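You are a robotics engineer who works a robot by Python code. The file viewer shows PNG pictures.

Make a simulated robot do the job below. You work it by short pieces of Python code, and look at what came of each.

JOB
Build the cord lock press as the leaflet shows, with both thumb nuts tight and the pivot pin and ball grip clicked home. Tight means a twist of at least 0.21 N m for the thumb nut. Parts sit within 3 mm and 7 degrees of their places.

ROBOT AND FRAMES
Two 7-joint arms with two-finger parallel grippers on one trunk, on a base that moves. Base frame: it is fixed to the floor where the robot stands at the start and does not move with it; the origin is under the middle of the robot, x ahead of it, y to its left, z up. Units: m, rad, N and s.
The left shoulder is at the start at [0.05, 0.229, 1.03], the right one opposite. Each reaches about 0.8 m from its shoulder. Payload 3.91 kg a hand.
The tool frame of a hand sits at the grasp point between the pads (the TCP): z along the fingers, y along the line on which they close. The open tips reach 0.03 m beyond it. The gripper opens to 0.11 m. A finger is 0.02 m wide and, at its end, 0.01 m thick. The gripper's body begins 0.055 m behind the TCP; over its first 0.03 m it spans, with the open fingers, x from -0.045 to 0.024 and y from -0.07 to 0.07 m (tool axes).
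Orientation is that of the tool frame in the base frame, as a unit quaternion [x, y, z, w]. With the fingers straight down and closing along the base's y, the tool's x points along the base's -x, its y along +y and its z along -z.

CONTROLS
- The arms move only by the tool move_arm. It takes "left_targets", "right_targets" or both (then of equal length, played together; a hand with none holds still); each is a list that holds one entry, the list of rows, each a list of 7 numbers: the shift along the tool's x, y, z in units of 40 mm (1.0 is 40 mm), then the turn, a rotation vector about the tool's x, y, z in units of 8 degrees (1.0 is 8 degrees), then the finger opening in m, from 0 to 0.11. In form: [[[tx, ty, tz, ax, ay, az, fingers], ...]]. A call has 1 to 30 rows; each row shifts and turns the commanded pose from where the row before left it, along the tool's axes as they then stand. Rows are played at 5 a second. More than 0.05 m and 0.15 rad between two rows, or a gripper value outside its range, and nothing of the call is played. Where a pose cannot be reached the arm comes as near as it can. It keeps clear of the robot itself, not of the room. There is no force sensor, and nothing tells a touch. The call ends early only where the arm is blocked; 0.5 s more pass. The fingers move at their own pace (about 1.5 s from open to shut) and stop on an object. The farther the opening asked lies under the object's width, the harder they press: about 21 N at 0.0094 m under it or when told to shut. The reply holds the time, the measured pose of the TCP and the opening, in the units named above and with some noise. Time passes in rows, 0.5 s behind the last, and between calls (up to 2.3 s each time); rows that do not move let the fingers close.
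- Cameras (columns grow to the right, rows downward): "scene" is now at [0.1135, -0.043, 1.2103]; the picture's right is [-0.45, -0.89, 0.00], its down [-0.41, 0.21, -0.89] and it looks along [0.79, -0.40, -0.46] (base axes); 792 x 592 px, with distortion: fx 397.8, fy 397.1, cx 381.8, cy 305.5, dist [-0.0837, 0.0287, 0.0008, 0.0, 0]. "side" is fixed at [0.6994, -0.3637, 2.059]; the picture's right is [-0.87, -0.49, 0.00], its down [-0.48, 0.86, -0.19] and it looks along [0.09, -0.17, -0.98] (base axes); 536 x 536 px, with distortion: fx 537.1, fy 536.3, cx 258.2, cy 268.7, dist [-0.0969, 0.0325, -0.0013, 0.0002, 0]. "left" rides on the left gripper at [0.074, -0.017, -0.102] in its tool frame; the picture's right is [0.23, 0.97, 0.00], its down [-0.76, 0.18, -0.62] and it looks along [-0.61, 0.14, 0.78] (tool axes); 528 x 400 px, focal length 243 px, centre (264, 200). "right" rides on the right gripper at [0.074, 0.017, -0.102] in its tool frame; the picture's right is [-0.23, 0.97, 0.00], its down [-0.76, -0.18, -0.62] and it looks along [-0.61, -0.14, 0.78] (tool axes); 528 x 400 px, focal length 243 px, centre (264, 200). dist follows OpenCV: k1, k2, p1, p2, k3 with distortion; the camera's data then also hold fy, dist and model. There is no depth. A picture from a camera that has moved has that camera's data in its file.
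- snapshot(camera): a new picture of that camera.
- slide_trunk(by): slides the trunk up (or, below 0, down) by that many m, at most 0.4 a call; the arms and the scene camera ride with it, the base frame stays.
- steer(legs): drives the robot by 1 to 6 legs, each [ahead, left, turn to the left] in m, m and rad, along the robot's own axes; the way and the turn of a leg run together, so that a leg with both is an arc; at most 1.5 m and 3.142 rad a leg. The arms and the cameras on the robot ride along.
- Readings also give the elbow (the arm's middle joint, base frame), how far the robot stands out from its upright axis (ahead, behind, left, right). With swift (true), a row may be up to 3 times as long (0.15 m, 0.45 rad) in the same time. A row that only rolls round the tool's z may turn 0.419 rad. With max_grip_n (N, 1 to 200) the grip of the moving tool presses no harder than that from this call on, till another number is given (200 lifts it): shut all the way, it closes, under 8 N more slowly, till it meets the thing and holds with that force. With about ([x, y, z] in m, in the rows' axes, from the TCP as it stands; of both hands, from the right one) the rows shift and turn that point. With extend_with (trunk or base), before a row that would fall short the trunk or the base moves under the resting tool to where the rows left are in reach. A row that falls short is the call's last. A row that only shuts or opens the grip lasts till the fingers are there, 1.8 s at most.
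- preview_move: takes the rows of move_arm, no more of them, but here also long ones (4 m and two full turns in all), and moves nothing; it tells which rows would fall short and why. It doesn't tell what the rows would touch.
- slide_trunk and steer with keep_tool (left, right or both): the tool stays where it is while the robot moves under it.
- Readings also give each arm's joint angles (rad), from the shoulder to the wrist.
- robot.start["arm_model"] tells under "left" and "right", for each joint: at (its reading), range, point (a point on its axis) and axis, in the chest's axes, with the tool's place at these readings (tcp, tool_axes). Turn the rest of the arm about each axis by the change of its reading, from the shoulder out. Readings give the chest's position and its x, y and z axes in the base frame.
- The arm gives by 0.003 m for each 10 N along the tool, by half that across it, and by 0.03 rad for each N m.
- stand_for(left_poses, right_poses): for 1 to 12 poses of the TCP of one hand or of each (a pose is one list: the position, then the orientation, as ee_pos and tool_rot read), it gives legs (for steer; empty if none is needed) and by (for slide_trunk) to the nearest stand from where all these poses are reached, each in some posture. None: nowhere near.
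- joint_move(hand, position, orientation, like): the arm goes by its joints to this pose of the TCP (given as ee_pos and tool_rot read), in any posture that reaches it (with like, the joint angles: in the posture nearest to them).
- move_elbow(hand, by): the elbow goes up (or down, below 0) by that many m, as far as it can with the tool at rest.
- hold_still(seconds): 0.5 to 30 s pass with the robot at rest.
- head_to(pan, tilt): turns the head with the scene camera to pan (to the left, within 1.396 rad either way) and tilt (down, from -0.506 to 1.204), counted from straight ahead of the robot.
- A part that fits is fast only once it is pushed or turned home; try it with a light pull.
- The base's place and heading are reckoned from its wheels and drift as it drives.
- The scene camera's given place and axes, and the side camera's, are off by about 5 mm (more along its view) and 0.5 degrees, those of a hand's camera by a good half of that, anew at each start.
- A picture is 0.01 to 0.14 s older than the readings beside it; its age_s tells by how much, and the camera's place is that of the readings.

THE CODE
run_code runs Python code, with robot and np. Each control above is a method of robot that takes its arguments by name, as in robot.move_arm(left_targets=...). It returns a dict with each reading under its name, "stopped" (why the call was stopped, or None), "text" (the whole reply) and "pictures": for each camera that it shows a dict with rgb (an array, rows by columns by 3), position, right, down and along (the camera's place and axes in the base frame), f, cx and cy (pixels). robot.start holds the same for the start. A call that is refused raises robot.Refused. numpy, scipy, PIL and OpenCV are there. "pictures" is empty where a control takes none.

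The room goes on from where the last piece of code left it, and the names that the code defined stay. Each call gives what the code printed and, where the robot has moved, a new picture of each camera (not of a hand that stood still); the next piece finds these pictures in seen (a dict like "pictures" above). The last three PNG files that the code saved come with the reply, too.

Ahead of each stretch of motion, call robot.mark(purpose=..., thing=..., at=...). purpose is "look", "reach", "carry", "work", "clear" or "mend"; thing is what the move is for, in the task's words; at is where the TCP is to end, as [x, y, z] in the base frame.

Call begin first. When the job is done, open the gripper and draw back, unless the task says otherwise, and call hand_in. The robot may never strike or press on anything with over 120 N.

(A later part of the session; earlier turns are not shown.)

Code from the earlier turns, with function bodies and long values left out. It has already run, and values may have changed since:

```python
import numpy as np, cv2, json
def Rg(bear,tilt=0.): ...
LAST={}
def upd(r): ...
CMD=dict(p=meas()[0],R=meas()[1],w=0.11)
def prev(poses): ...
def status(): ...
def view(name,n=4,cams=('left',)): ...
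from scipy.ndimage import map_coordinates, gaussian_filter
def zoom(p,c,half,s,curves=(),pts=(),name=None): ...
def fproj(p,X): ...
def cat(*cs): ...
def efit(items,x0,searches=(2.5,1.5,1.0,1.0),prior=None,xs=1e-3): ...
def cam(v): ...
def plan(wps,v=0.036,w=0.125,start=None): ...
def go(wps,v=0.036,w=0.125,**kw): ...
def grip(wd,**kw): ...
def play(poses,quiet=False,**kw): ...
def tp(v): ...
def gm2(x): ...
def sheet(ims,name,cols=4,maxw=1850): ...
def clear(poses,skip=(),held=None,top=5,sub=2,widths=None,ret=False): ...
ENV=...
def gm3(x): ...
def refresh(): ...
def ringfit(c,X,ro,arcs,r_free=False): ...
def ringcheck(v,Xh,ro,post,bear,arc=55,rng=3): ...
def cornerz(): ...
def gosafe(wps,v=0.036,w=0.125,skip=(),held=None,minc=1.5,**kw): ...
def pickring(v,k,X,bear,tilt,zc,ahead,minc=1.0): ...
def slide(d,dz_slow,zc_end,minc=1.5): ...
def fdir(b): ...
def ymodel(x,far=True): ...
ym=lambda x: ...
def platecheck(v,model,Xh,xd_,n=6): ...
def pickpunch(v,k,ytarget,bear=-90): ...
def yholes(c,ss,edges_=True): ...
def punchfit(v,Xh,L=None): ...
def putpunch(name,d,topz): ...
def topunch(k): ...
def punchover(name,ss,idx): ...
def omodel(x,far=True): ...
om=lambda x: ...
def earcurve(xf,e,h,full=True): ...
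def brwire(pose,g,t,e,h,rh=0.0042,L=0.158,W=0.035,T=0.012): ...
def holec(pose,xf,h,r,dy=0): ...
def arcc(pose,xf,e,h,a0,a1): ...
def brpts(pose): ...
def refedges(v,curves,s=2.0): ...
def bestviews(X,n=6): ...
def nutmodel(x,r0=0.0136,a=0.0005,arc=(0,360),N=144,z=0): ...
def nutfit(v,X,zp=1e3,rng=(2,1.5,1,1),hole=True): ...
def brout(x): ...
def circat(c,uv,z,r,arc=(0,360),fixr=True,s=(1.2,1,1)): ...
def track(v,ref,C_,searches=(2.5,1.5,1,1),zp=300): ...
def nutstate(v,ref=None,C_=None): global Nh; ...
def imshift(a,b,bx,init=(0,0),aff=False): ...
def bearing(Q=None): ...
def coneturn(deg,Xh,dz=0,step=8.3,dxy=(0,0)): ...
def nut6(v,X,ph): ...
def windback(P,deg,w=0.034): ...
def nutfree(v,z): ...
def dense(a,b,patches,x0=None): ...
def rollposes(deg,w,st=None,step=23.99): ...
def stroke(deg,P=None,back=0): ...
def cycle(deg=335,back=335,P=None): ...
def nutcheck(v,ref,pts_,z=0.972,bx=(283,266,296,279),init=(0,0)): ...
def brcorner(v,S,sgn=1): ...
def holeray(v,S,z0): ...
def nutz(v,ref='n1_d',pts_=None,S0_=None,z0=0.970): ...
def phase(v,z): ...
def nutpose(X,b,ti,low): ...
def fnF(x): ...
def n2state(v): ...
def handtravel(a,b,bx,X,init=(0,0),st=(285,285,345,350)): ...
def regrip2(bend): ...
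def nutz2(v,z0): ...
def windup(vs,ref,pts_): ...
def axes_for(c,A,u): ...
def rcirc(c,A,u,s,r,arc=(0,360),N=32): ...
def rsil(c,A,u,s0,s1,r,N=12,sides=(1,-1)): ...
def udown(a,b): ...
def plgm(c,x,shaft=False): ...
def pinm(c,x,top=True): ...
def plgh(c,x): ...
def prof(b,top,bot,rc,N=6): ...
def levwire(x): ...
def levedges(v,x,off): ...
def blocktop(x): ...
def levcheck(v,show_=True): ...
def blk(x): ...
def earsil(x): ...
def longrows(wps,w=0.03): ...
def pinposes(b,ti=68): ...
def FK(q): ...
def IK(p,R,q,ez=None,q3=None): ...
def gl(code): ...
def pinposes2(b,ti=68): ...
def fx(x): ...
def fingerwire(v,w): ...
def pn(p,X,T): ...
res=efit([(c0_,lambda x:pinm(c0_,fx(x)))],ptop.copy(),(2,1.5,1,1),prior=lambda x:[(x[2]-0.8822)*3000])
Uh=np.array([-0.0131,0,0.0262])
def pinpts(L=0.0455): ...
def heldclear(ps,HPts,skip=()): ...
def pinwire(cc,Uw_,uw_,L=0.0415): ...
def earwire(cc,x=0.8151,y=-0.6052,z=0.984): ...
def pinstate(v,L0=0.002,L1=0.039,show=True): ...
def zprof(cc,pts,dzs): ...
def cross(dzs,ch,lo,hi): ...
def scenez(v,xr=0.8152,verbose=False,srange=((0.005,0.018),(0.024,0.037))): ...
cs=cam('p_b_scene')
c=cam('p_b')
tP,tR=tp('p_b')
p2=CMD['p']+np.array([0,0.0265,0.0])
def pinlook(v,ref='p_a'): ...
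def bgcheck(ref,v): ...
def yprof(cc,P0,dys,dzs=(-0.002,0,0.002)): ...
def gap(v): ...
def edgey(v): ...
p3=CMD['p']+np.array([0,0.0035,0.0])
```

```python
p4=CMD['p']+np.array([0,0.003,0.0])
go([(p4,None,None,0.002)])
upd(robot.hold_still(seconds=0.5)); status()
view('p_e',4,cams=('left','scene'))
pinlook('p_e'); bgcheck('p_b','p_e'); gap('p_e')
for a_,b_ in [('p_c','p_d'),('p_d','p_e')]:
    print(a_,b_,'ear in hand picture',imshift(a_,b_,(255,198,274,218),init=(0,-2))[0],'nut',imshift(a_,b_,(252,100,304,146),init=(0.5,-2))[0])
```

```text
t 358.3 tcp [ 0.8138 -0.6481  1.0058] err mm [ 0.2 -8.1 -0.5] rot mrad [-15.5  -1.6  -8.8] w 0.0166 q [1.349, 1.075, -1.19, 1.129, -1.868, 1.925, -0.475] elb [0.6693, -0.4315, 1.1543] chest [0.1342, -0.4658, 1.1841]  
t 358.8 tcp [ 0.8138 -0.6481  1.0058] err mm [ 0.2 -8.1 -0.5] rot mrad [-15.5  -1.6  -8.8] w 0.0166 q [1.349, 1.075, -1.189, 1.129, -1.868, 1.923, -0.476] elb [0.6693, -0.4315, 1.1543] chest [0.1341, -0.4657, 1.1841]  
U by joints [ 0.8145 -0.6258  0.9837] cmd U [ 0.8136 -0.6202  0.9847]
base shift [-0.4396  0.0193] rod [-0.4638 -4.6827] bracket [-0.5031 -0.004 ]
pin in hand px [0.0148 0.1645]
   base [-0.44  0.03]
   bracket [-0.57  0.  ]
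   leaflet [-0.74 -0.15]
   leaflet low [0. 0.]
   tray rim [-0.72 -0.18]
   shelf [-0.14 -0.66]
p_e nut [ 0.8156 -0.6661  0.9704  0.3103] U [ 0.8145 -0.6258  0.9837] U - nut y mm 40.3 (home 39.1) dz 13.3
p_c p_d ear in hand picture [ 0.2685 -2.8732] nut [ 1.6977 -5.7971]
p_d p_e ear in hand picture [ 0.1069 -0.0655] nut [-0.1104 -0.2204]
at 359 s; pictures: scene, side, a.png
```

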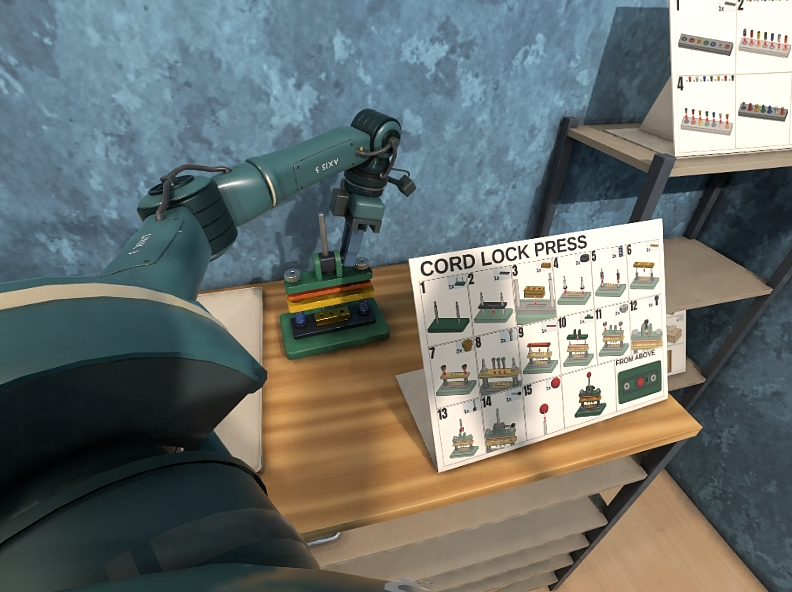

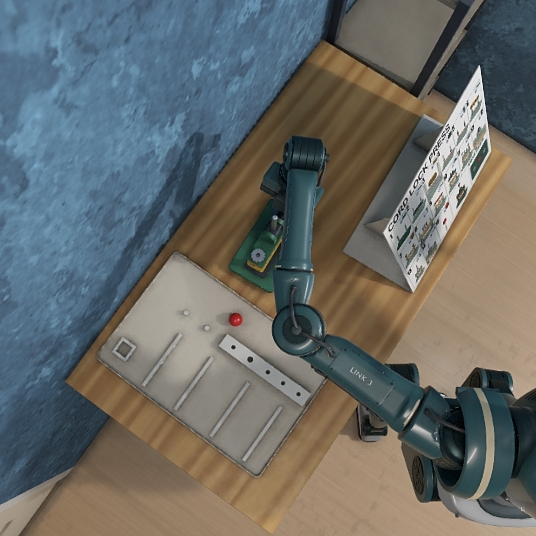

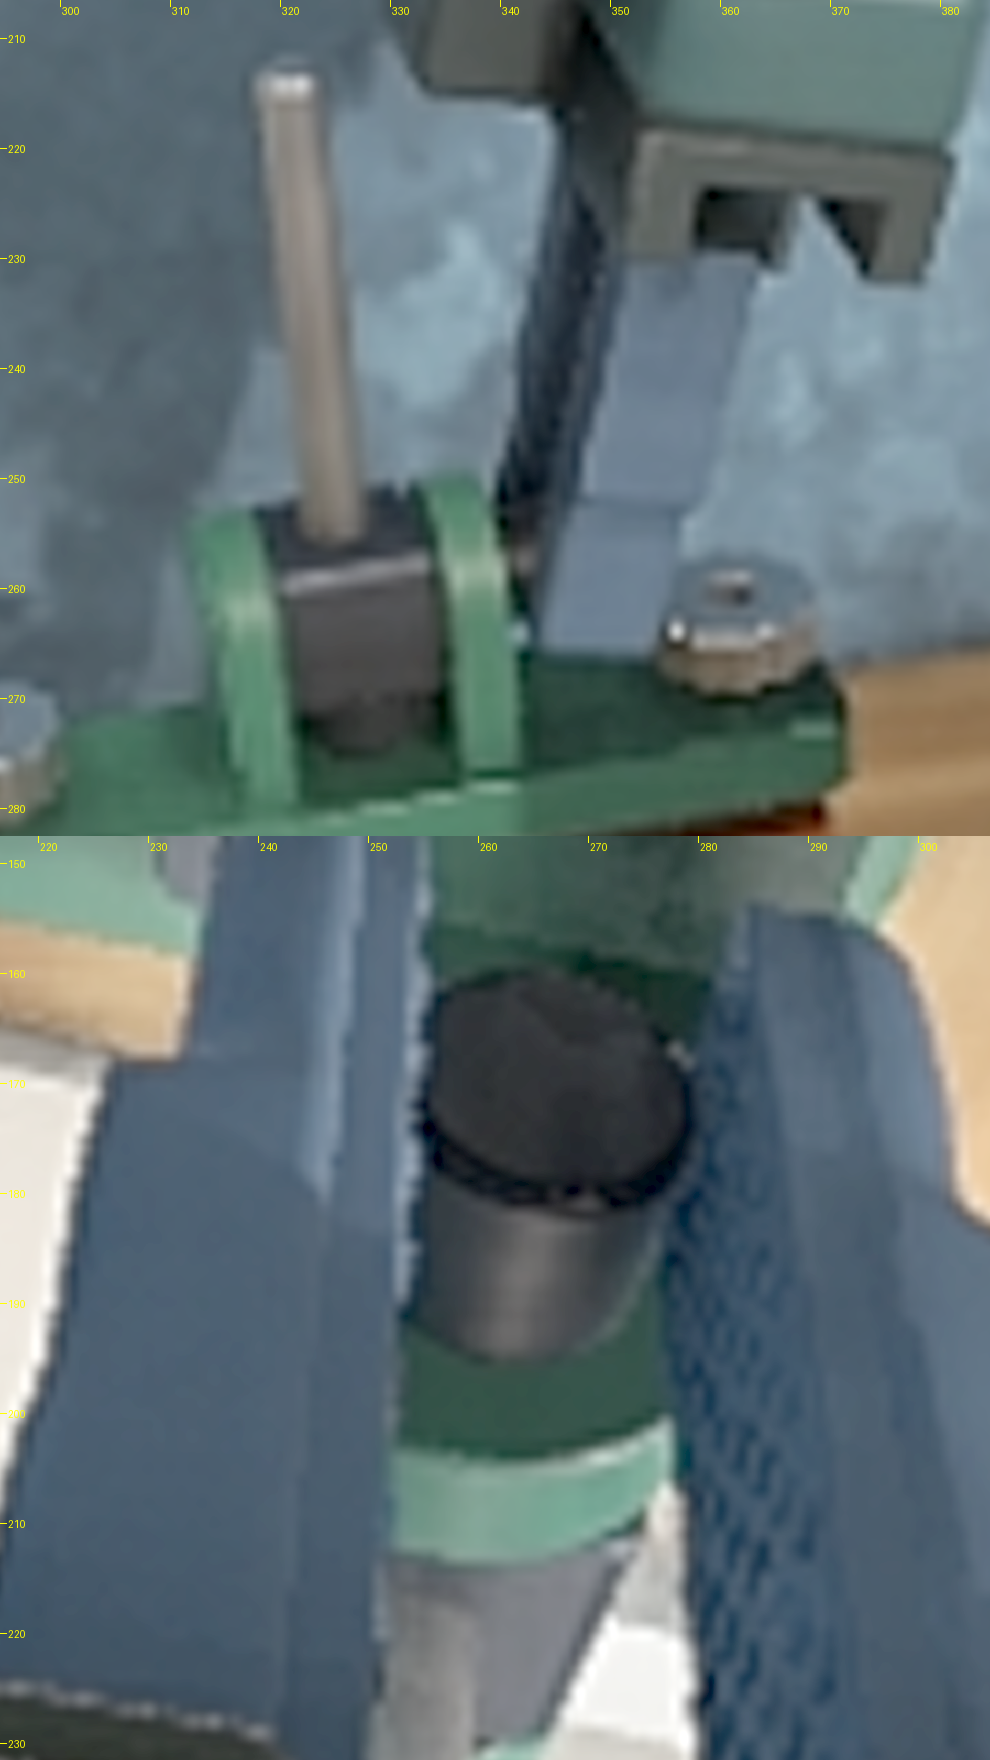

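```python
p5=CMD['p']+np.array([0,-0.0088,0.0])
robot.mark(purpose='work',thing='pivot pin',at=[float(a) for a in p5])
go([(p5,None,None,0.004)])
upd(robot.hold_still(seconds=0.5)); status()
view('p_f',4,cams=('left','scene'))
pinlook('p_f'); bgcheck('p_b','p_f'); gap('p_f')
for a_,b_ in [('p_e','p_f')]:
    print(a_,b_,'ear in hand picture',imshift(a_,b_,(255,198,274,218),init=(0,0.3))[0],'nut',imshift(a_,b_,(252,100,304,146),init=(0,0.5))[0])
```

```text
t 359.9 tcp [ 0.8144 -0.6484  1.0053] err mm [ 0.8  0.4 -1. ] rot mrad [-2.7  1.2  1.6] w 0.0166 q [1.354, 1.054, -1.196, 1.098, -1.878, 1.936, -0.478] elb [0.6681, -0.444, 1.1557] chest [0.133, -0.4637, 1.1849]  
t 360.4 tcp [ 0.8158 -0.649   1.0036] err mm [ 2.2 -0.2 -2.7] rot mrad [-1.3  0.2 -1.4] w 0.0164 q [1.354, 1.054, -1.197, 1.1, -1.88, 1.937, -0.478] elb [0.6694, -0.4397, 1.1533] chest [0.1331, -0.4636, 1.1849]  
U by joints [ 0.8152 -0.6287  0.9829] cmd U [ 0.8136 -0.629   0.9847]
base shift [0.0977 0.0395] rod [-0.4667 -4.5436] bracket [0.1417 0.001 ]
pin in hand px [-0.0129  0.0257]
   base [0.03 0.03]
   bracket [0. 0.]
   leaflet [0. 0.]
   leaflet low [0.17 0.03]
   tray rim [0.22 0.  ]
   shelf [0.15 0.1 ]
p_f nut [ 0.8149 -0.667   0.9704  0.4021] U [ 0.8152 -0.6287  0.9829] U - nut y mm 38.3 (home 39.1) dz 12.5
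p_e p_f ear in hand picture [-0.0923  0.3694] nut [0.7779 0.8258]
at 360 s; pictures: scene, side, a.png
```

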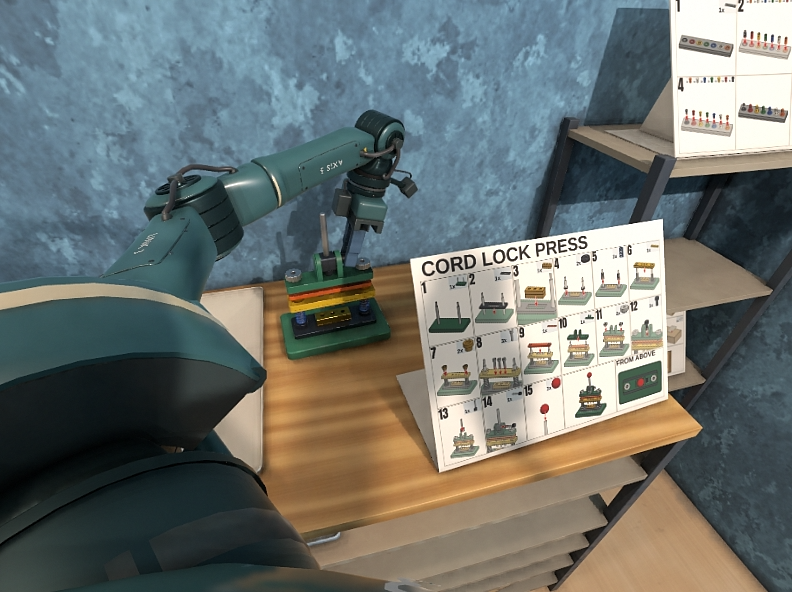

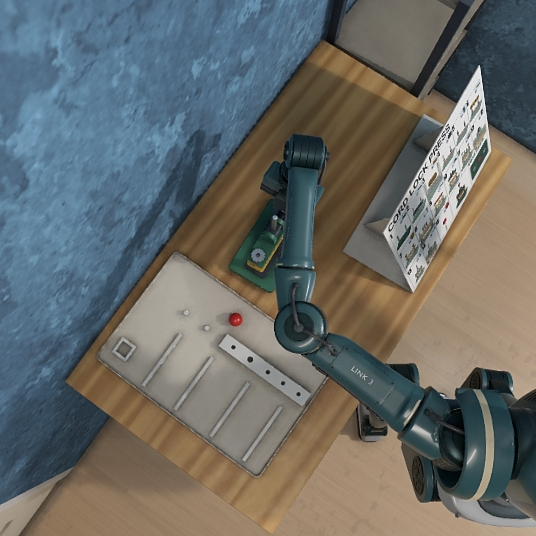

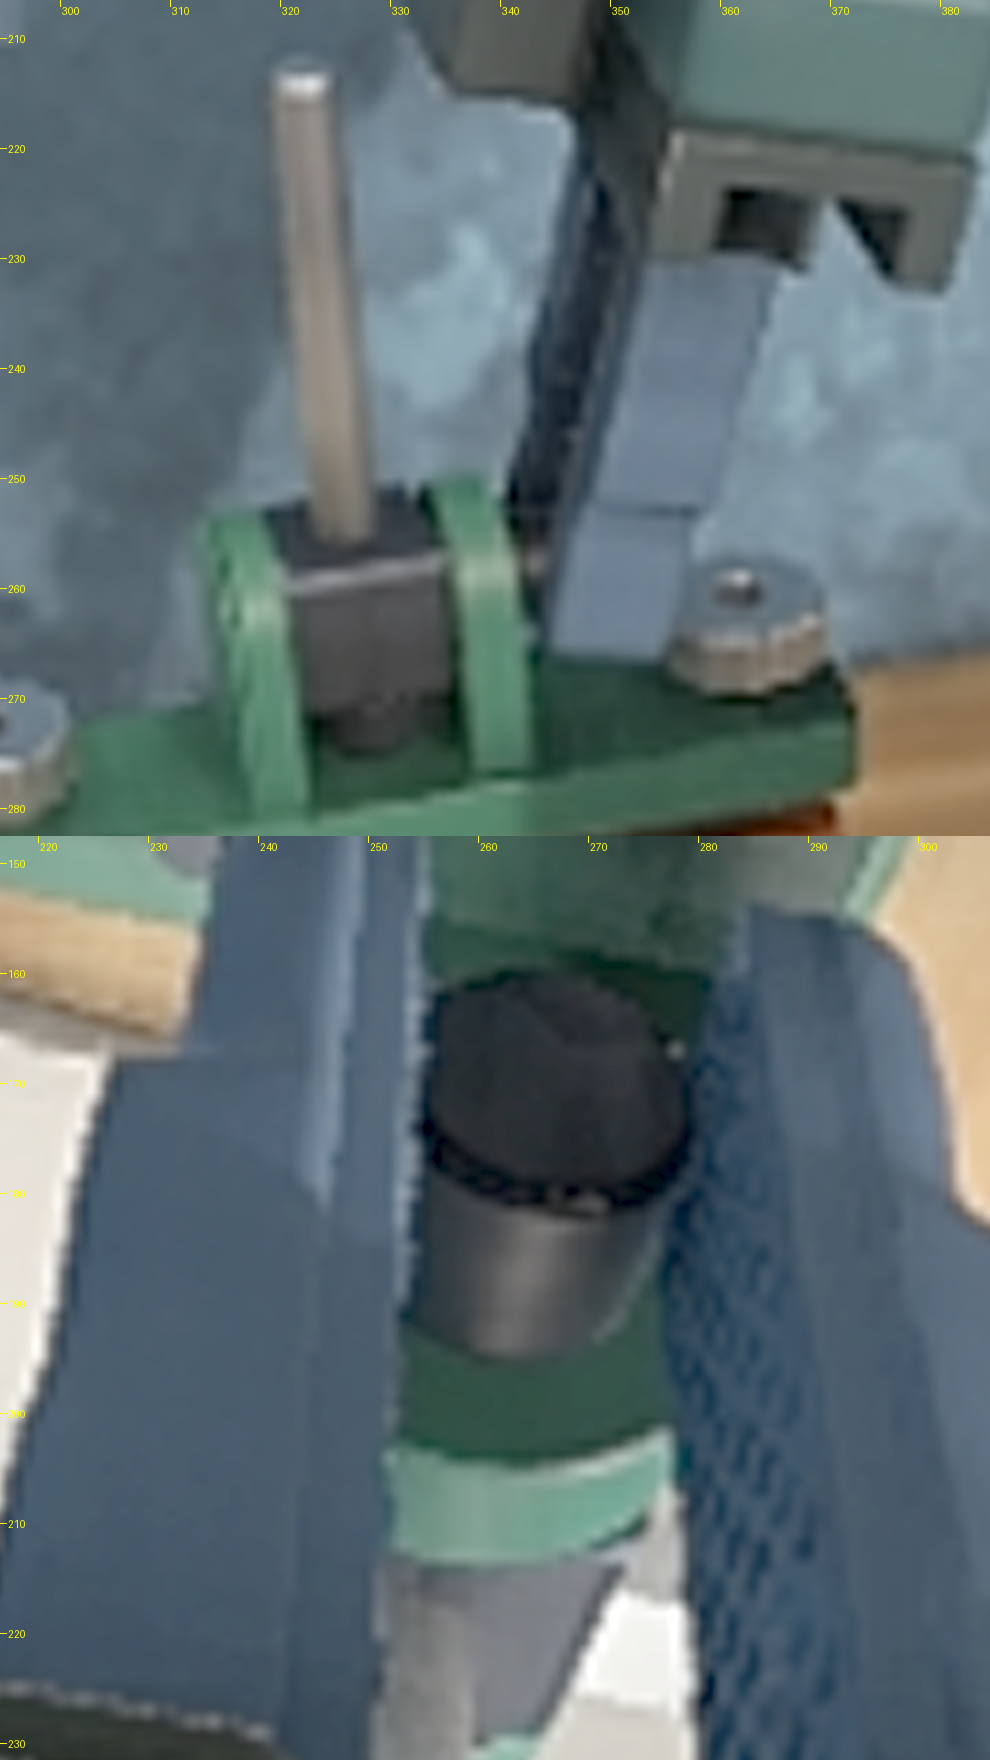

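```python
p6=CMD['p']+np.array([0,-0.002,0.0])
go([(p6,None,None,0.002)])
upd(robot.hold_still(seconds=0.5)); status()
view('p_h',4,cams=('left','scene'))
pinlook('p_h'); bgcheck('p_b','p_h'); gap('p_h')
for a_,b_ in [('p_f','p_h')]:
    print(a_,b_,'ear in hand picture',imshift(a_,b_,(255,198,274,218),init=(0,0.3))[0],'nut',imshift(a_,b_,(252,100,304,146),init=(0,0.5))[0])
```

```text
t 360.9 tcp [ 0.816  -0.649   1.0034] err mm [ 2.4  1.8 -2.9] rot mrad [3.1 1.  3. ] w 0.0164 q [1.356, 1.049, -1.197, 1.091, -1.881, 1.939, -0.478] elb [0.6696, -0.4424, 1.1539] chest [0.1329, -0.4634, 1.1849]  
t 361.4 tcp [ 0.816  -0.6491  1.0033] err mm [ 2.4  1.7 -3. ] rot mrad [3.1 1.4 0.2] w 0.0164 q [1.356, 1.049, -1.199, 1.091, -1.881, 1.941, -0.478] elb [0.6696, -0.4424, 1.1539] chest [0.133, -0.4633, 1.1849]  
U by joints [ 0.8153 -0.6296  0.9827] cmd U [ 0.8136 -0.631   0.9847]
base shift [0.1393 0.0406] rod [-0.531  -9.3188] bracket [ 0.2007 -0.001 ]
pin in hand px [0.0613 0.0627]
   base [0.06 0.04]
   bracket [0.18 0.  ]
   leaflet [0.29 0.05]
   leaflet low [0.19 0.01]
   tray rim [0.33 0.  ]
   shelf [0.07 0.2 ]
p_h nut [ 0.8148 -0.668   0.9704 -0.1119] U [ 0.8153 -0.6296  0.9827] U - nut y mm 38.4 (home 39.1) dz 12.3
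p_f p_h ear in hand picture [0.0951 0.3086] nut [0.4187 0.39  ]
at 361 s; pictures: scene, side, a.png
```

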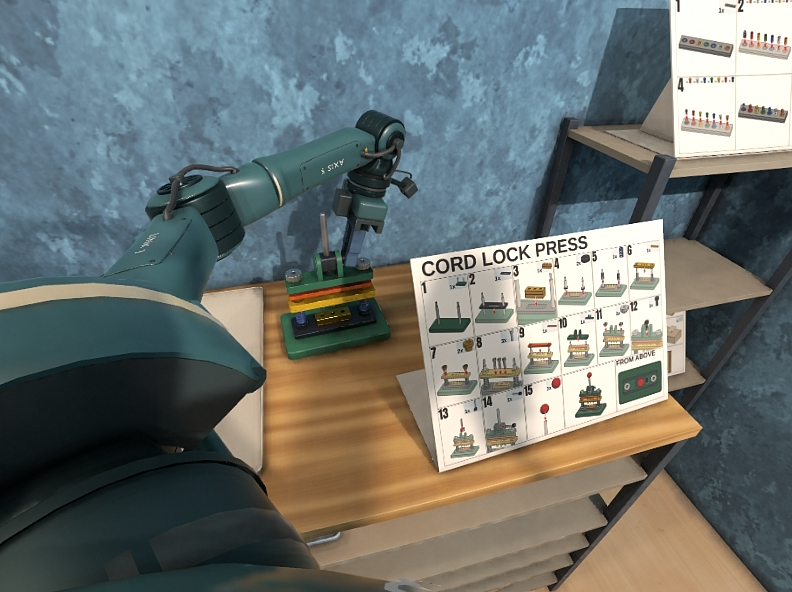

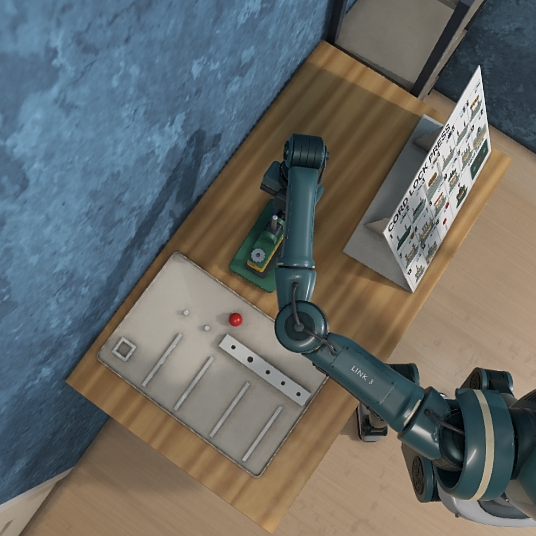

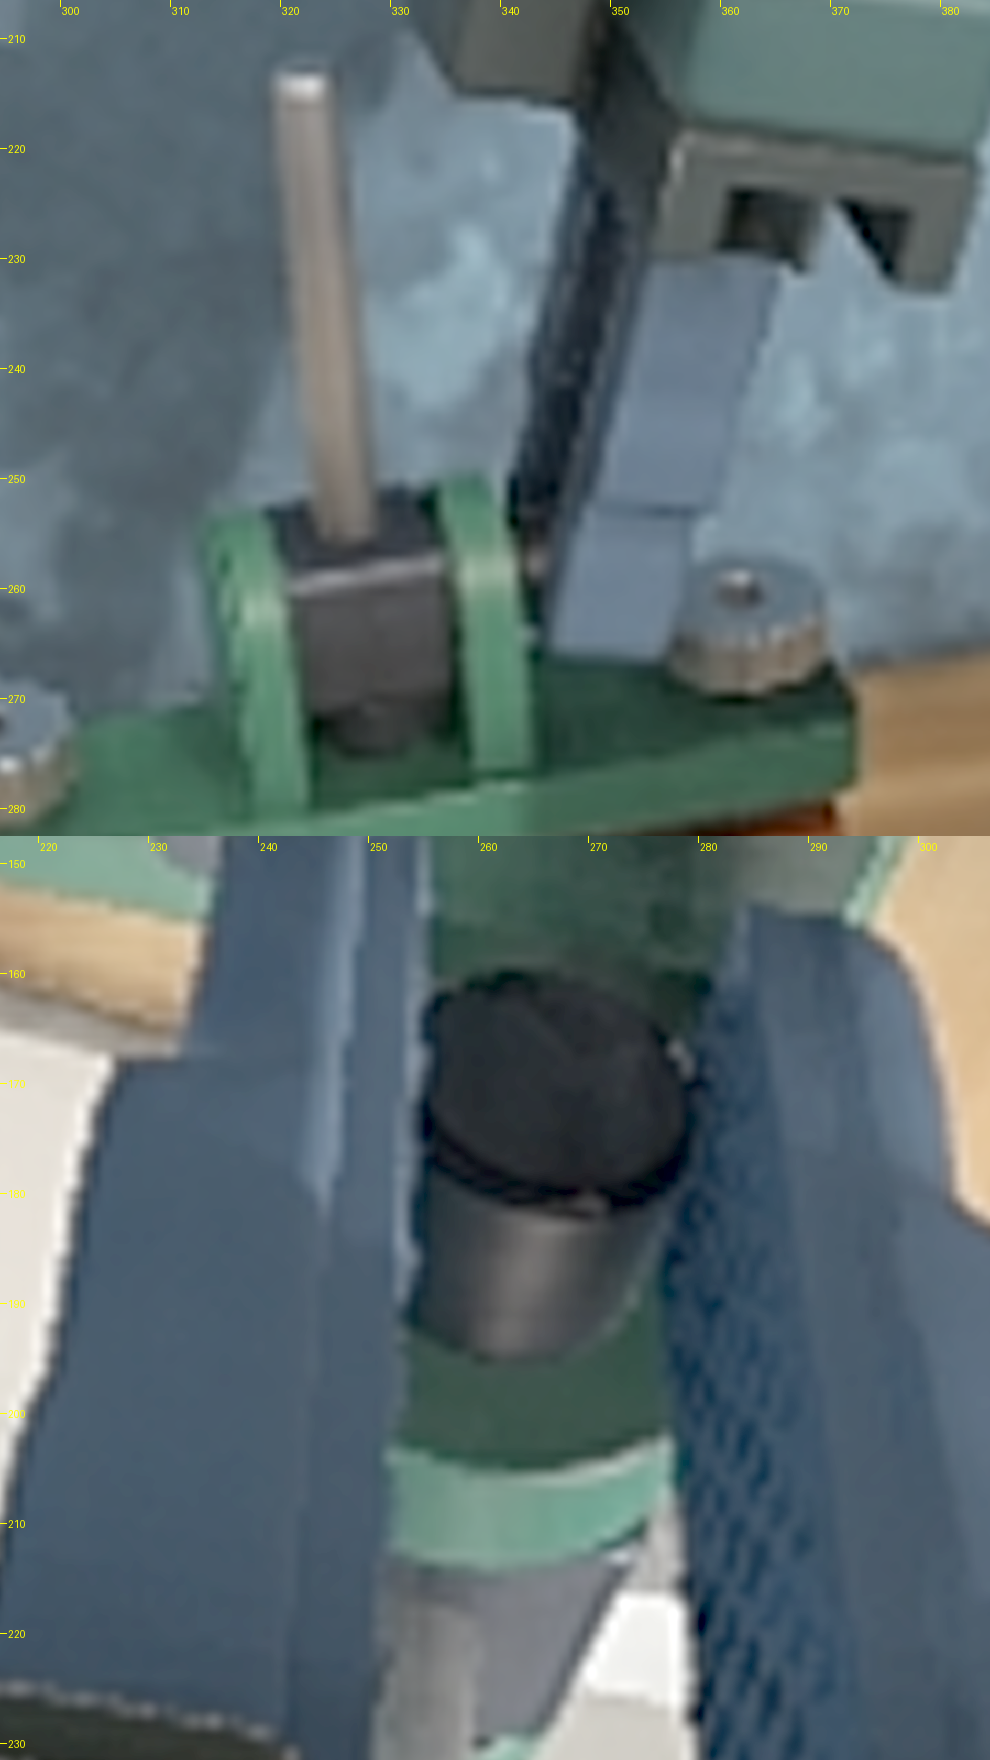

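```python
BALL=np.array([0.7975,-0.4123,0.836])
print(bestviews(BALL,8))
def sphsil(cc,Cn,r_,arc=(0,360),N=48):
    d=Cn-np.array(cc['position']); L=np.linalg.norm(d); d/=L
    e1=np.array(cc['right'])-d*(np.array(cc['right'])@d); e1/=np.linalg.norm(e1); e2=np.cross(d,e1)
    an=np.radians(np.linspace(arc[0],arc[1],N,endpoint=False)+ (arc[1]-arc[0])/N/2)
    rr=r_*np.sqrt(1-(r_/L)**2); C0=Cn-d*r_**2/L
    return C0+rr*(np.cos(an)[:,None]*e1+np.sin(an)[:,None]*e2), -np.sin(an)[:,None]*e1+np.cos(an)[:,None]*e2
ims=[]
for v_ in ['p_g','p_hov_scene']+[t[1] if isinstance(t,tuple) and isinstance(t[1],str) else (t[0] if isinstance(t,tuple) else t) for t in bestviews(BALL,6)]:
    cc=cam(v_); uv=fproj(cc,BALL[None])[0]; cc['gam']=0.7
    ims.append(zoom(cc,(int(uv[0]),int(uv[1])),(28,28),8,pts=fproj(cc,sphsil(cc,BALL,0.0155)[0]),name=None))
sheet(ims,'a.png',cols=4)
```

```text
[(1556, 's2_closed'), (1394, 'r2_closed'), (1235, 'q_in'), (1156, 's2_hov'), (1135, 'r2_hov'), (1120, 'p_g'), (1113, 'p_in'), (1093, 'q_hov'), (1092, 'k_in'), (1063, 'g_closed'), (1060, 'g_pre'), (985, 'p_hov'), (959, 'k_hov'), (800, 'n1_h0'), (747, 'w2'), (741, 'n1_a')]
[(np.float64(1555.7898867262124), 's2_closed', array([142.0503,  89.4597])), (np.float64(1393.7396687495068), 'r2_closed', array([364.7884, 140.0082])), (np.float64(1234.5773808979147), 'q_in', array([127.8835, 170.2374])), (np.float64(1156.2631784549033), 's2_hov', array([172.1976, 108.9938])), (np.float64(1134.7883751706681), 'r2_hov', array([336.175 , 144.7231])), (np.float64(1120.3786109666723), 'p_g', array([224.714 , 150.9033])), (np.float64(1113.124242081739), 'p_in', array([224.6558, 151.3962])), (np.float64(1093.4841342628965), 'q_hov', array([148.2587, 146.9795]))]
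[(1556, 's2_closed'), (1394, 'r2_closed'), (1235, 'q_in'), (1156, 's2_hov'), (1135, 'r2_hov'), (1120, 'p_g'), (1113, 'p_in'), (1093, 'q_hov'), (1092, 'k_in'), (1063, 'g_closed'), (1060, 'g_pre'), (985, 'p_hov'), (959, 'k_hov'), (800, 'n1_h0'), (747, 'w2'), (741, 'n1_a')]
at 361 s; pictures: a.png
```

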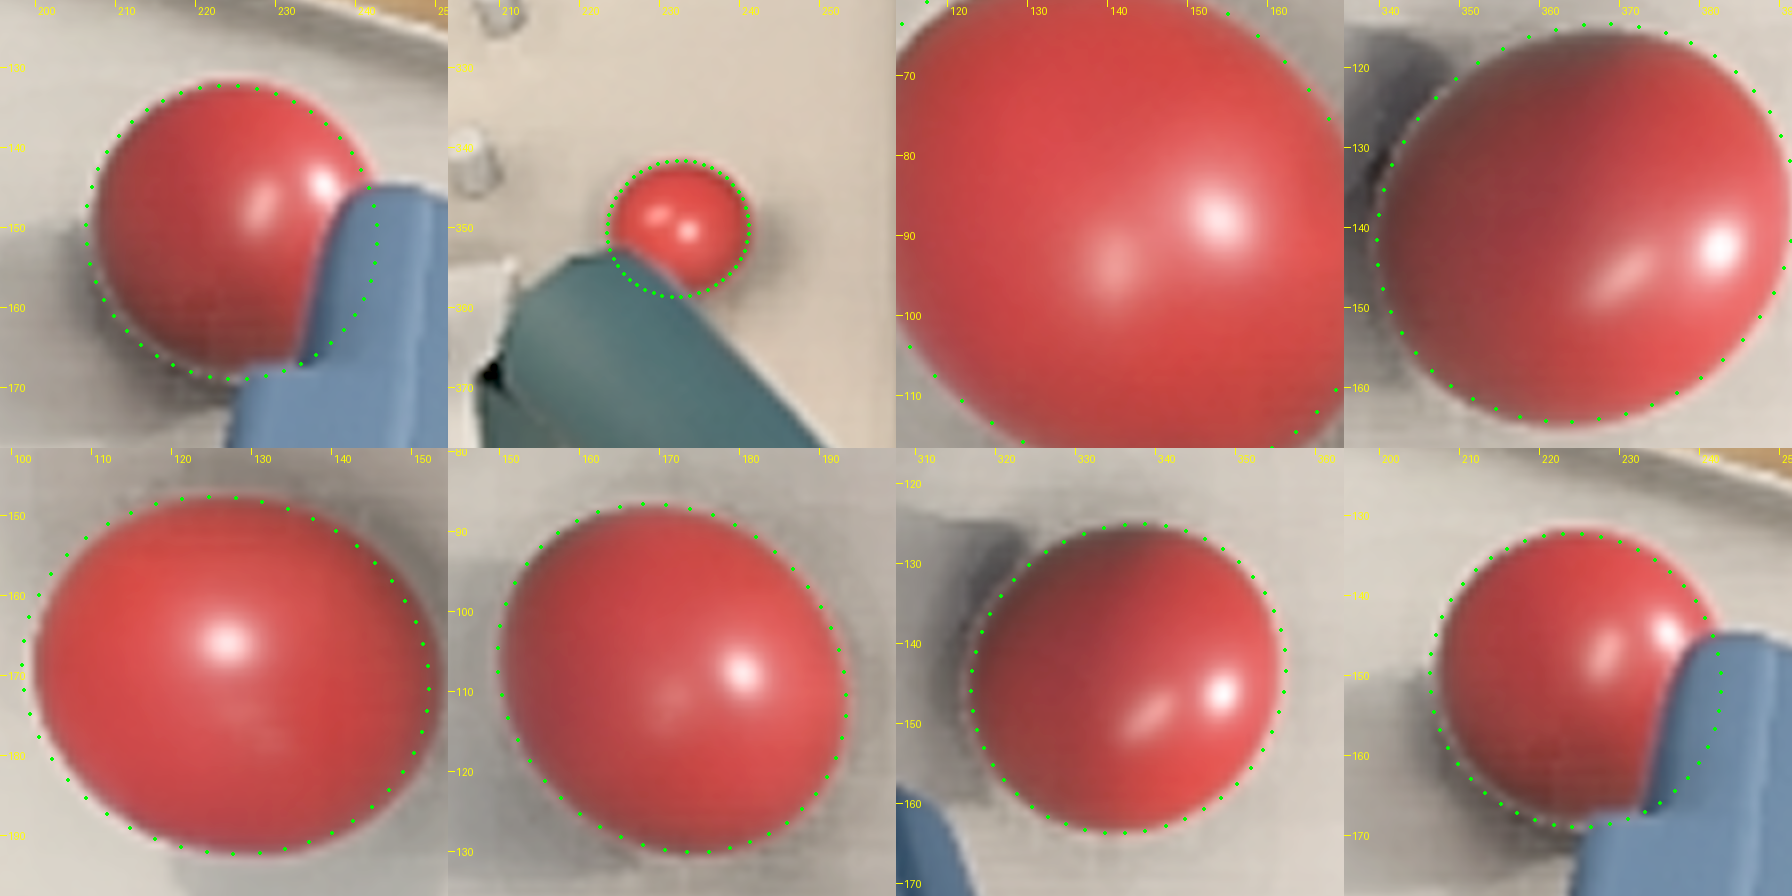

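```python
BALL=np.array([0.7974,-0.4125,0.836]); Qb=Rg(-90,10); Bh=np.array([0,0,0.022])
gb=BALL-Qb@Bh
ENV['pin']=np.array([[0.8151+0.0086*np.cos(an),y_,0.984+0.0086*np.sin(an)] for an in np.linspace(0,2*np.pi,18,endpoint=False) for y_ in np.arange(-0.6425,-0.6275,0.002)])
p7=CMD['p']+np.array([0,0.0045,0])
st_=dict(CMD)
wp=[(p7+[0,-0.006,0.022],None,0.030,0.018),(np.array([0.775,-0.645,1.085]),Rg(-90,-5),0.040,None),(np.array([0.765,-0.55,1.08]),Rg(-90,6),0.046,None),(np.array([0.785,-0.43,0.99]),Qb,0.048,None),(gb+[-0.0017,0.001,0.035],Qb,0.048,None)]
CMD['p']=p7; CMD['w']=0.028
ps=plan(wp,v=0.034,w=0.11); print(len(ps)); clear(ps)
clear([(gb,Qb,0.046),(gb,Qb,0.046)],skip=('ball',)) if False else None
CMD['p']=gb+[0,0,0.03]; CMD['R']=Qb; clear([(gb,Qb,0.046)],skip=('ball',))
CMD.update(st_); print(CMD)
print(prev(ps)['text'])
```

```text
16
clear: [('bracket', 'tip-', np.float64(2.3), '1/32'), ('pin', 'tip-', np.float64(4.9), '1/32'), ('lever', 'box', np.float64(8.1), '1/32'), ('nut2', 'tip-', np.float64(10.5), '1/32'), ('ball', 'tip-', np.float64(13.0), '32/32')]
clear: [('floor', 'tip+', np.float64(4.4), '2/2'), ('rack', 'tip+', np.float64(28.1), '2/2'), ('bracket', 'cam', np.float64(33.6), '2/2'), ('peg2', 'fing-', np.float64(33.8), '2/2'), ('nut1', 'cam', np.float64(34.5), '2/2')]
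{'p': array([ 0.8136, -0.6508,  1.0063]), 'R': array([[ 0.    , -1.    , -0.    ],
       [-0.9613, -0.    ,  0.2756],
       [-0.2756,  0.    , -0.9613]]), 'w': 0.0}
every row is in reach
at 361 s; pictures: scene, side
```

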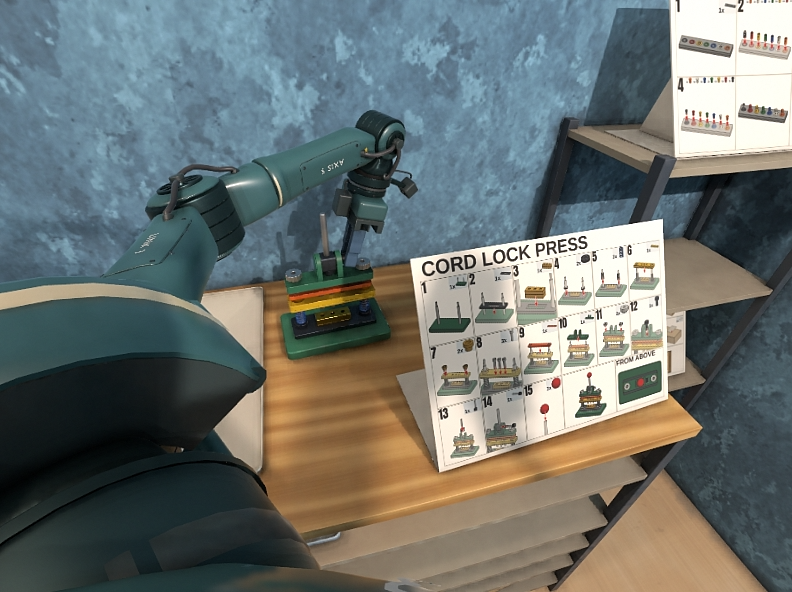

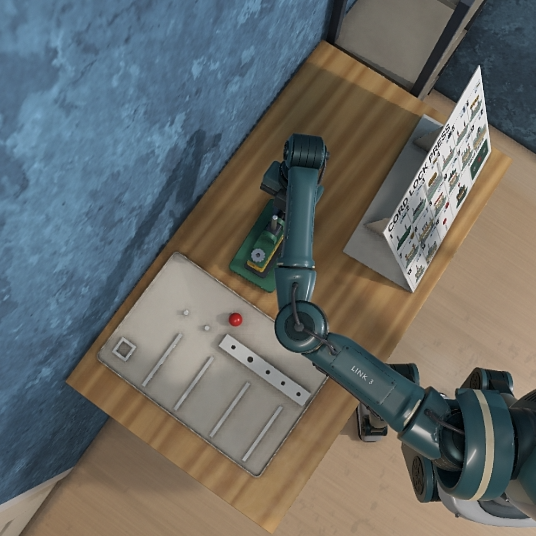

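```python
st_=dict(CMD); CMD['p'],CMD['R'],CMD['w']=ps[2]
out_=clear(ps[3:],ret=True); CMD.update(st_); print(out_)
dl=[o for o in out_ if o[0]=='lever']
assert (not dl) or dl[0][2]>14
robot.mark(purpose='clear',thing='pivot pin',at=[float(a) for a in wp[0][0]])
go([(p7,None,None,0.004)])
grip(0.028)
robot.mark(purpose='reach',thing='ball grip',at=[float(a) for a in gb])
play(plan(wp,v=0.034,w=0.11))
upd(robot.hold_still(seconds=0.5)); status()
view('b_hov',3,cams=('left','scene'))
c=cam('b_hov'); cs=cam('b_hov_scene'); cs['gam']=0.7
res=efit([(c,lambda x:sphsil(c,x,0.0154))],BALL.copy(),(3,2,1,1),prior=lambda x:[(x[2]-0.836)*3000]); bx_=res[0]; print(bx_,res[1]['rms'])
tP,tR=tp('b_hov'); print('off',tP-CMD['p'])
uv=fproj(c,bx_[None])[0]
sheet([zoom(cs,(335,245),(45,40),10),zoom(c,(int(uv[0]),int(uv[1])),(45,40),10,pts=fproj(c,sphsil(c,bx_,0.0154)[0]))],'a.png',cols=2)
```

```text
[('lever', 'tip-', np.float64(8.4), '5/26'), ('ball', 'tip-', np.float64(13.0), '26/26'), ('rack', 'tip+', np.float64(37.8), '26/26'), ('floor', 'tip+', np.float64(39.4), '26/26'), ('bracket', 'tip-', np.float64(42.5), '1/26'), ('peg2', 'tip-', np.float64(42.6), '26/26'), ('pin', 'tip-', np.float64(46.6), '1/26'), ('nut1', 'cam', np.float64(47.7), '26/26'), ('rim', 'tip+', np.float64(49.5), '26/26'), ('post1', 'cam', np.float64(59.7), '26/26'), ('nut2', 'tip-', np.float64(67.3), '1/26'), ('plg', 'tip-', np.float64(74.1), '1/26'), ('post2', 'tip-', np.float64(75.7), '1/26'), ('orange', 'cam', np.float64(78.8), '26/26'), ('peg1', 'tip-', np.float64(79.2), '26/26'), ('base', 'tip+', np.float64(87.3), '26/26'), ('bu_a', 'cam', np.float64(88.7), '26/26'), ('yellow', 'tip-', np.float64(92.6), '19/26'), ('rails', 'tip-', np.float64(97.4), '26/26'), ('leaflet', 'rail', np.float64(102.2), '4/26'), ('grey',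 'tip-', np.float64(103.4), '26/26'), ('sr_a', 'tip-', np.float64(106.2), '21/26'), ('sp_a', 'tip-', np.float64(106.9), '26/26'), ('pu_a', 'cam', np.float64(115.6), '26/26'), ('pu_c', 'tip-', np.float64(116.3), '1/26'), ('bu_b', 'tip-', np.float64(116.3), '1/26'), ('pu_b', 'tip-', np.float64(119.4), '1/26'), ('sr_b', 'tip-', np.float64(141.9), '1/26'), ('die', 'tip-', np.float64(148.8), '25/26'), ('wall', 'rail', np.float64(156.5), '1/26'), ('sp_b', 'tip-', np.float64(177.8), '1/26')]
Traceback (most recent call last):
  File "code192", line 4, in <module>
    assert (not dl) or dl[0][2]>14
           ^^^^^^^^^^^^^^^^^^^^^^^
AssertionError
at 361 s; pictures: none, as the robot has not moved
```

```python
wp=[(p7+[0,-0.006,0.022],None,0.030,0.018),(np.array([0.762,-0.648,1.085]),Rg(-90,-5),0.032,None),(np.array([0.755,-0.55,1.08]),Rg(-90,6),0.040,None),(np.array([0.782,-0.43,0.99]),Qb,0.048,None),(gb+[-0.0017,0.001,0.035],Qb,0.048,None)]
st_=dict(CMD); CMD['p']=p7; CMD['w']=0.028
ps=plan(wp,v=0.034,w=0.11); o0=clear(ps,ret=True)[:4]
CMD['p'],CMD['R'],CMD['w']=ps[2]
out_=clear(ps[3:],ret=True); CMD.update(st_); print(o0,out_[:4])
dl=[o for o in out_ if o[0]=='lever']
assert dl[0][2]>14 and prev(ps)['text']=='every row is in reach'
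robot.mark(purpose='clear',thing='pivot pin',at=[float(a) for a in wp[0][0]])
go([(p7,None,None,0.004)])
grip(0.028)
robot.mark(purpose='reach',thing='ball grip',at=[float(a) for a in gb])
play(plan(wp,v=0.034,w=0.11))
upd(robot.hold_still(seconds=0.5)); status()
view('b_hov',3,cams=('left','scene'))
c=cam('b_hov'); cs=cam('b_hov_scene'); cs['gam']=0.7
res=efit([(c,lambda x:sphsil(c,x,0.0154))],BALL.copy(),(3,2,1,1),prior=lambda x:[(x[2]-0.836)*3000]); bx_=res[0]; print(bx_,res[1]['rms'])
tP,tR=tp('b_hov'); print('off',tP-CMD['p'])
uv=fproj(c,bx_[None])[0]
sheet([zoom(cs,(335,245),(45,40),10),zoom(c,(int(uv[0]),int(uv[1])),(45,40),10,pts=fproj(c,sphsil(c,bx_,0.0154)[0]))],'a.png',cols=2)
```

```text
[('bracket', 'tip-', np.float64(2.2), '1/32'), ('pin', 'tip-', np.float64(4.9), '1/32'), ('lever', 'box', np.float64(8.2), '1/32'), ('nut2', 'tip-', np.float64(10.7), '1/32')] [('ball', 'tip-', np.float64(13.0), '26/26'), ('lever', 'fing-', np.float64(17.9), '6/26'), ('rack', 'tip+', np.float64(37.8), '26/26'), ('floor', 'tip+', np.float64(39.4), '26/26')]
t 362.2 tcp [ 0.8156 -0.6489  1.004 ] err mm [ 2.  -2.6 -2.3] rot mrad [-5.5 -0.8 -4.4] w 0.0167 q [1.353, 1.063, -1.194, 1.11, -1.874, 1.934, -0.476] elb [0.6681, -0.4402, 1.155] chest [0.1343, -0.4642, 1.1851]  
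t 362.8 tcp [ 0.8143 -0.6468  1.0041] err mm [ 0.7 -0.5 -2.2] rot mrad [ 1.5 -2.2 -4.6] w 0.0275 q [1.354, 1.061, -1.197, 1.108, -1.88, 1.937, -0.478] elb [0.6681, -0.4402, 1.155] chest [0.1342, -0.4639, 1.1851]  
t 366.4 tcp [ 0.7985 -0.41    0.8908] err mm [ 2.8 -2.3 -1.9] rot mrad [-2.4  4.3  1. ] w 0.0477 q [1.36, 1.92, -1.787, 1.609, -1.361, 1.038, -0.86] elb [0.5894, -0.1974, 1.2002] chest [0.1348, -0.4642, 1.1838]  
t 366.9 tcp [ 0.7982 -0.4101  0.8912] err mm [ 2.5 -2.4 -1.5] rot mrad [-1.   2.9  1.2] w 0.0477 q [1.36, 1.92, -1.785, 1.613, -1.363, 1.04, -0.859] elb [0.5894, -0.1974, 1.2002] chest [0.1348, -0.4642, 1.1837]  
[ 0.7963 -0.412   0.836 ] 0.27318439085050494
off [ 0.0018 -0.001  -0.0016]
at 367 s; pictures: scene, left, side, a.png
```

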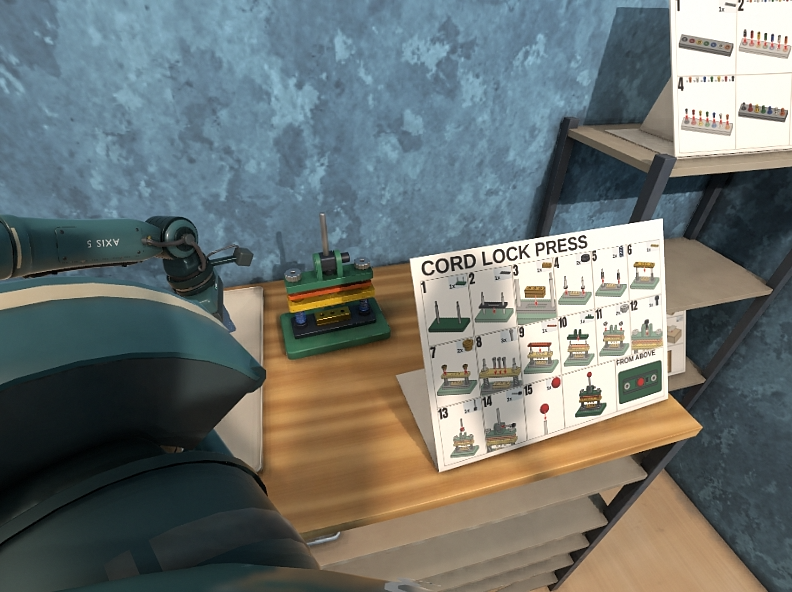

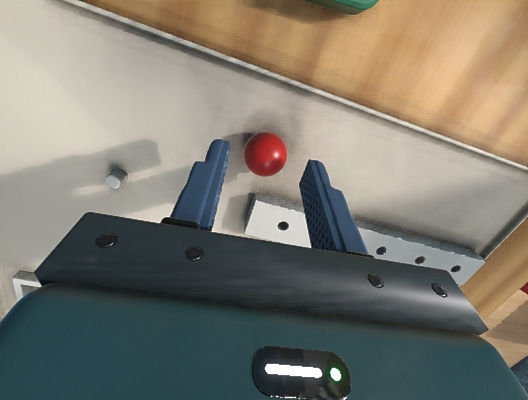

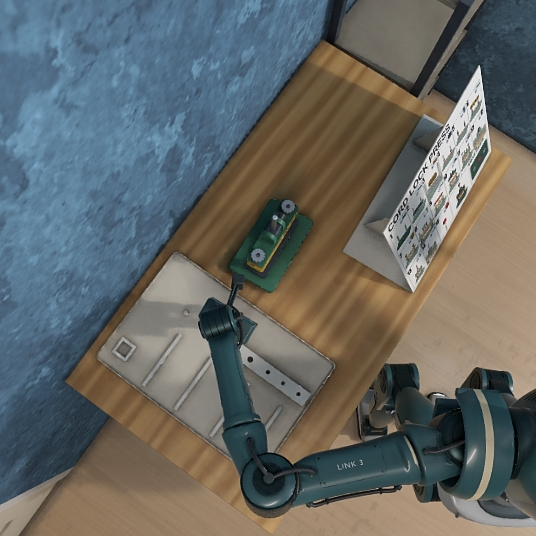

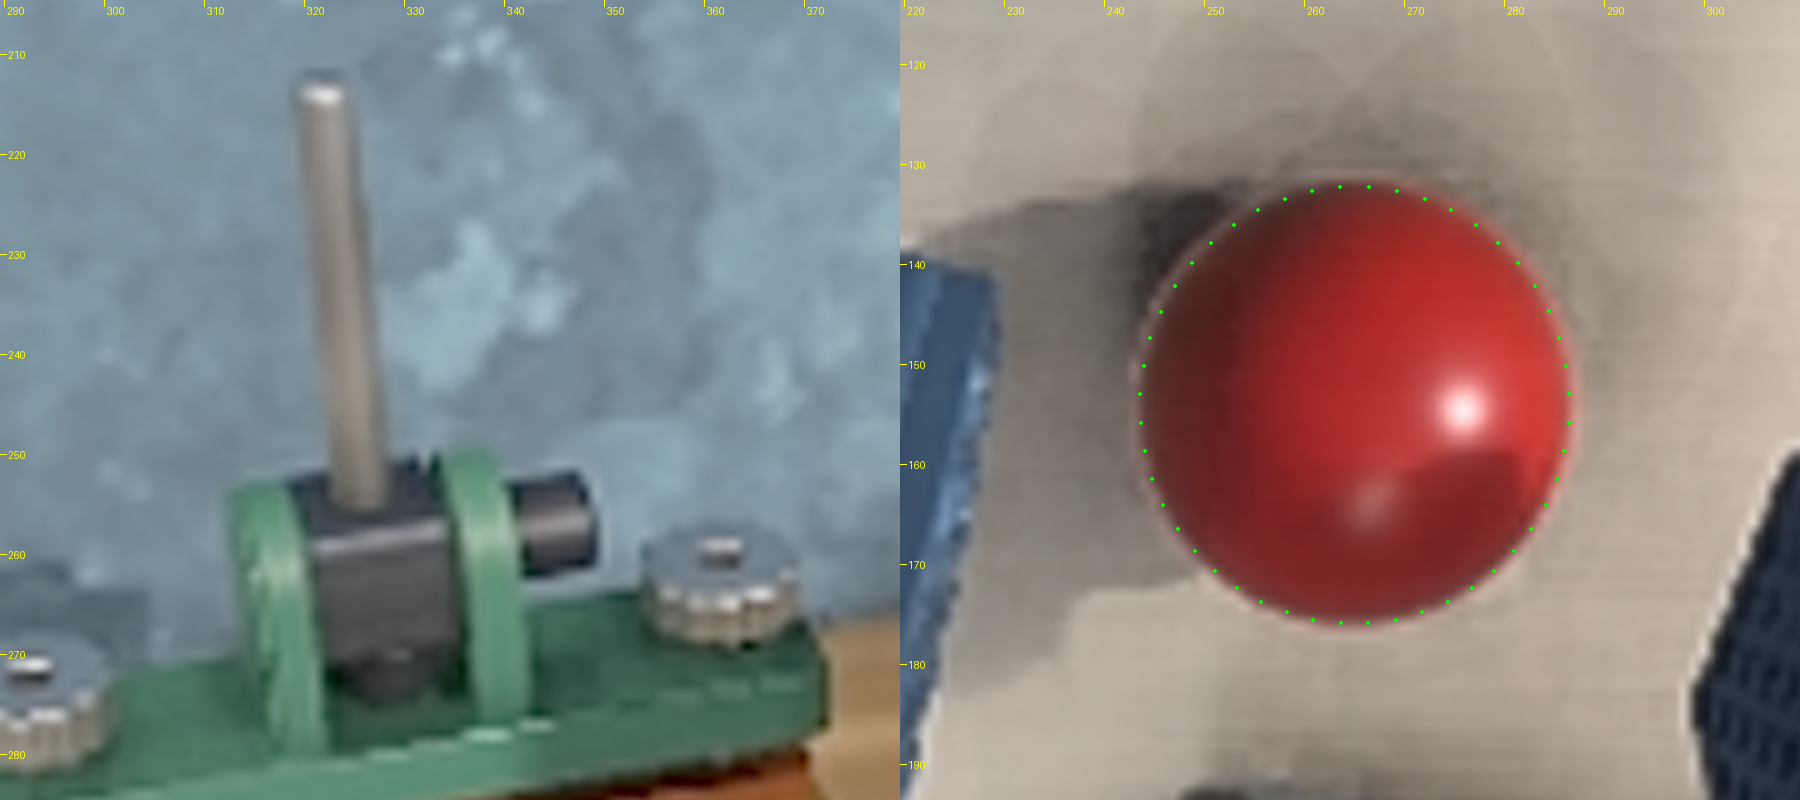

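```python
off=tP-CMD['p']+np.array([0,0,0.0003])
gb=bx_-Qb@Bh
gosafe([(gb-off,Qb,0.039,None)],v=0.014,skip=('ball',))
upd(robot.hold_still(seconds=0.5)); status()
view('b_in',3,cams=('left',))
c=cam('b_in')
def ballarc(cc,x,r_=0.0155): return cat(sphsil(cc,x,r_,(215,360),24),sphsil(cc,x,r_,(0,135),24))
res=efit([(c,lambda x:ballarc(c,x))],bx_.copy(),(3,2,1,1),prior=lambda x:[(x[2]-0.836)*1000]); bx_=res[0]; print(bx_,res[1]['rms'])
tP,tR=tp('b_in'); print('ball in hand',tR.T@(bx_-tP))
uv=fproj(c,bx_[None])[0]
zoom(c,(int(uv[0]),int(uv[1])),(55,45),10,pts=np.vstack([fproj(c,ballarc(c,bx_)[0]),fproj(c,tP+fingerwire('b_in',LAST['left_width'])@tR.T)])).save('a.png')
```

```text
clear [('floor', 'tip+', 5.7, '8/8'), ('rack', 'tip+', 26.7, '8/8'), ('peg2', 'fing-', 34.2, '8/8'), ('bracket', 'cam', 35.5, '8/8')]
t 367.9 tcp [ 0.798  -0.4081  0.8569] err mm [ 3.5 -1.  -2. ] rot mrad [0.4 4.3 1. ] w 0.0385 q [1.342, 1.878, -1.873, 1.578, -1.339, 0.937, -0.88] elb [0.5979, -0.2033, 1.1895] chest [0.1335, -0.4645, 1.1814]  
t 368.4 tcp [ 0.7979 -0.4081  0.8574] err mm [ 3.4 -1.  -1.5] rot mrad [0.4 1.5 1.3] w 0.0385 q [1.342, 1.878, -1.871, 1.58, -1.34, 0.939, -0.878] elb [0.5974, -0.2076, 1.1919] chest [0.1334, -0.4645, 1.1814]  
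[ 0.7966 -0.4118  0.836 ] 0.4868764414758143
ball in hand [ 0.0006 -0.0001  0.0217]
at 368 s; pictures: scene, left, side, a.png
```

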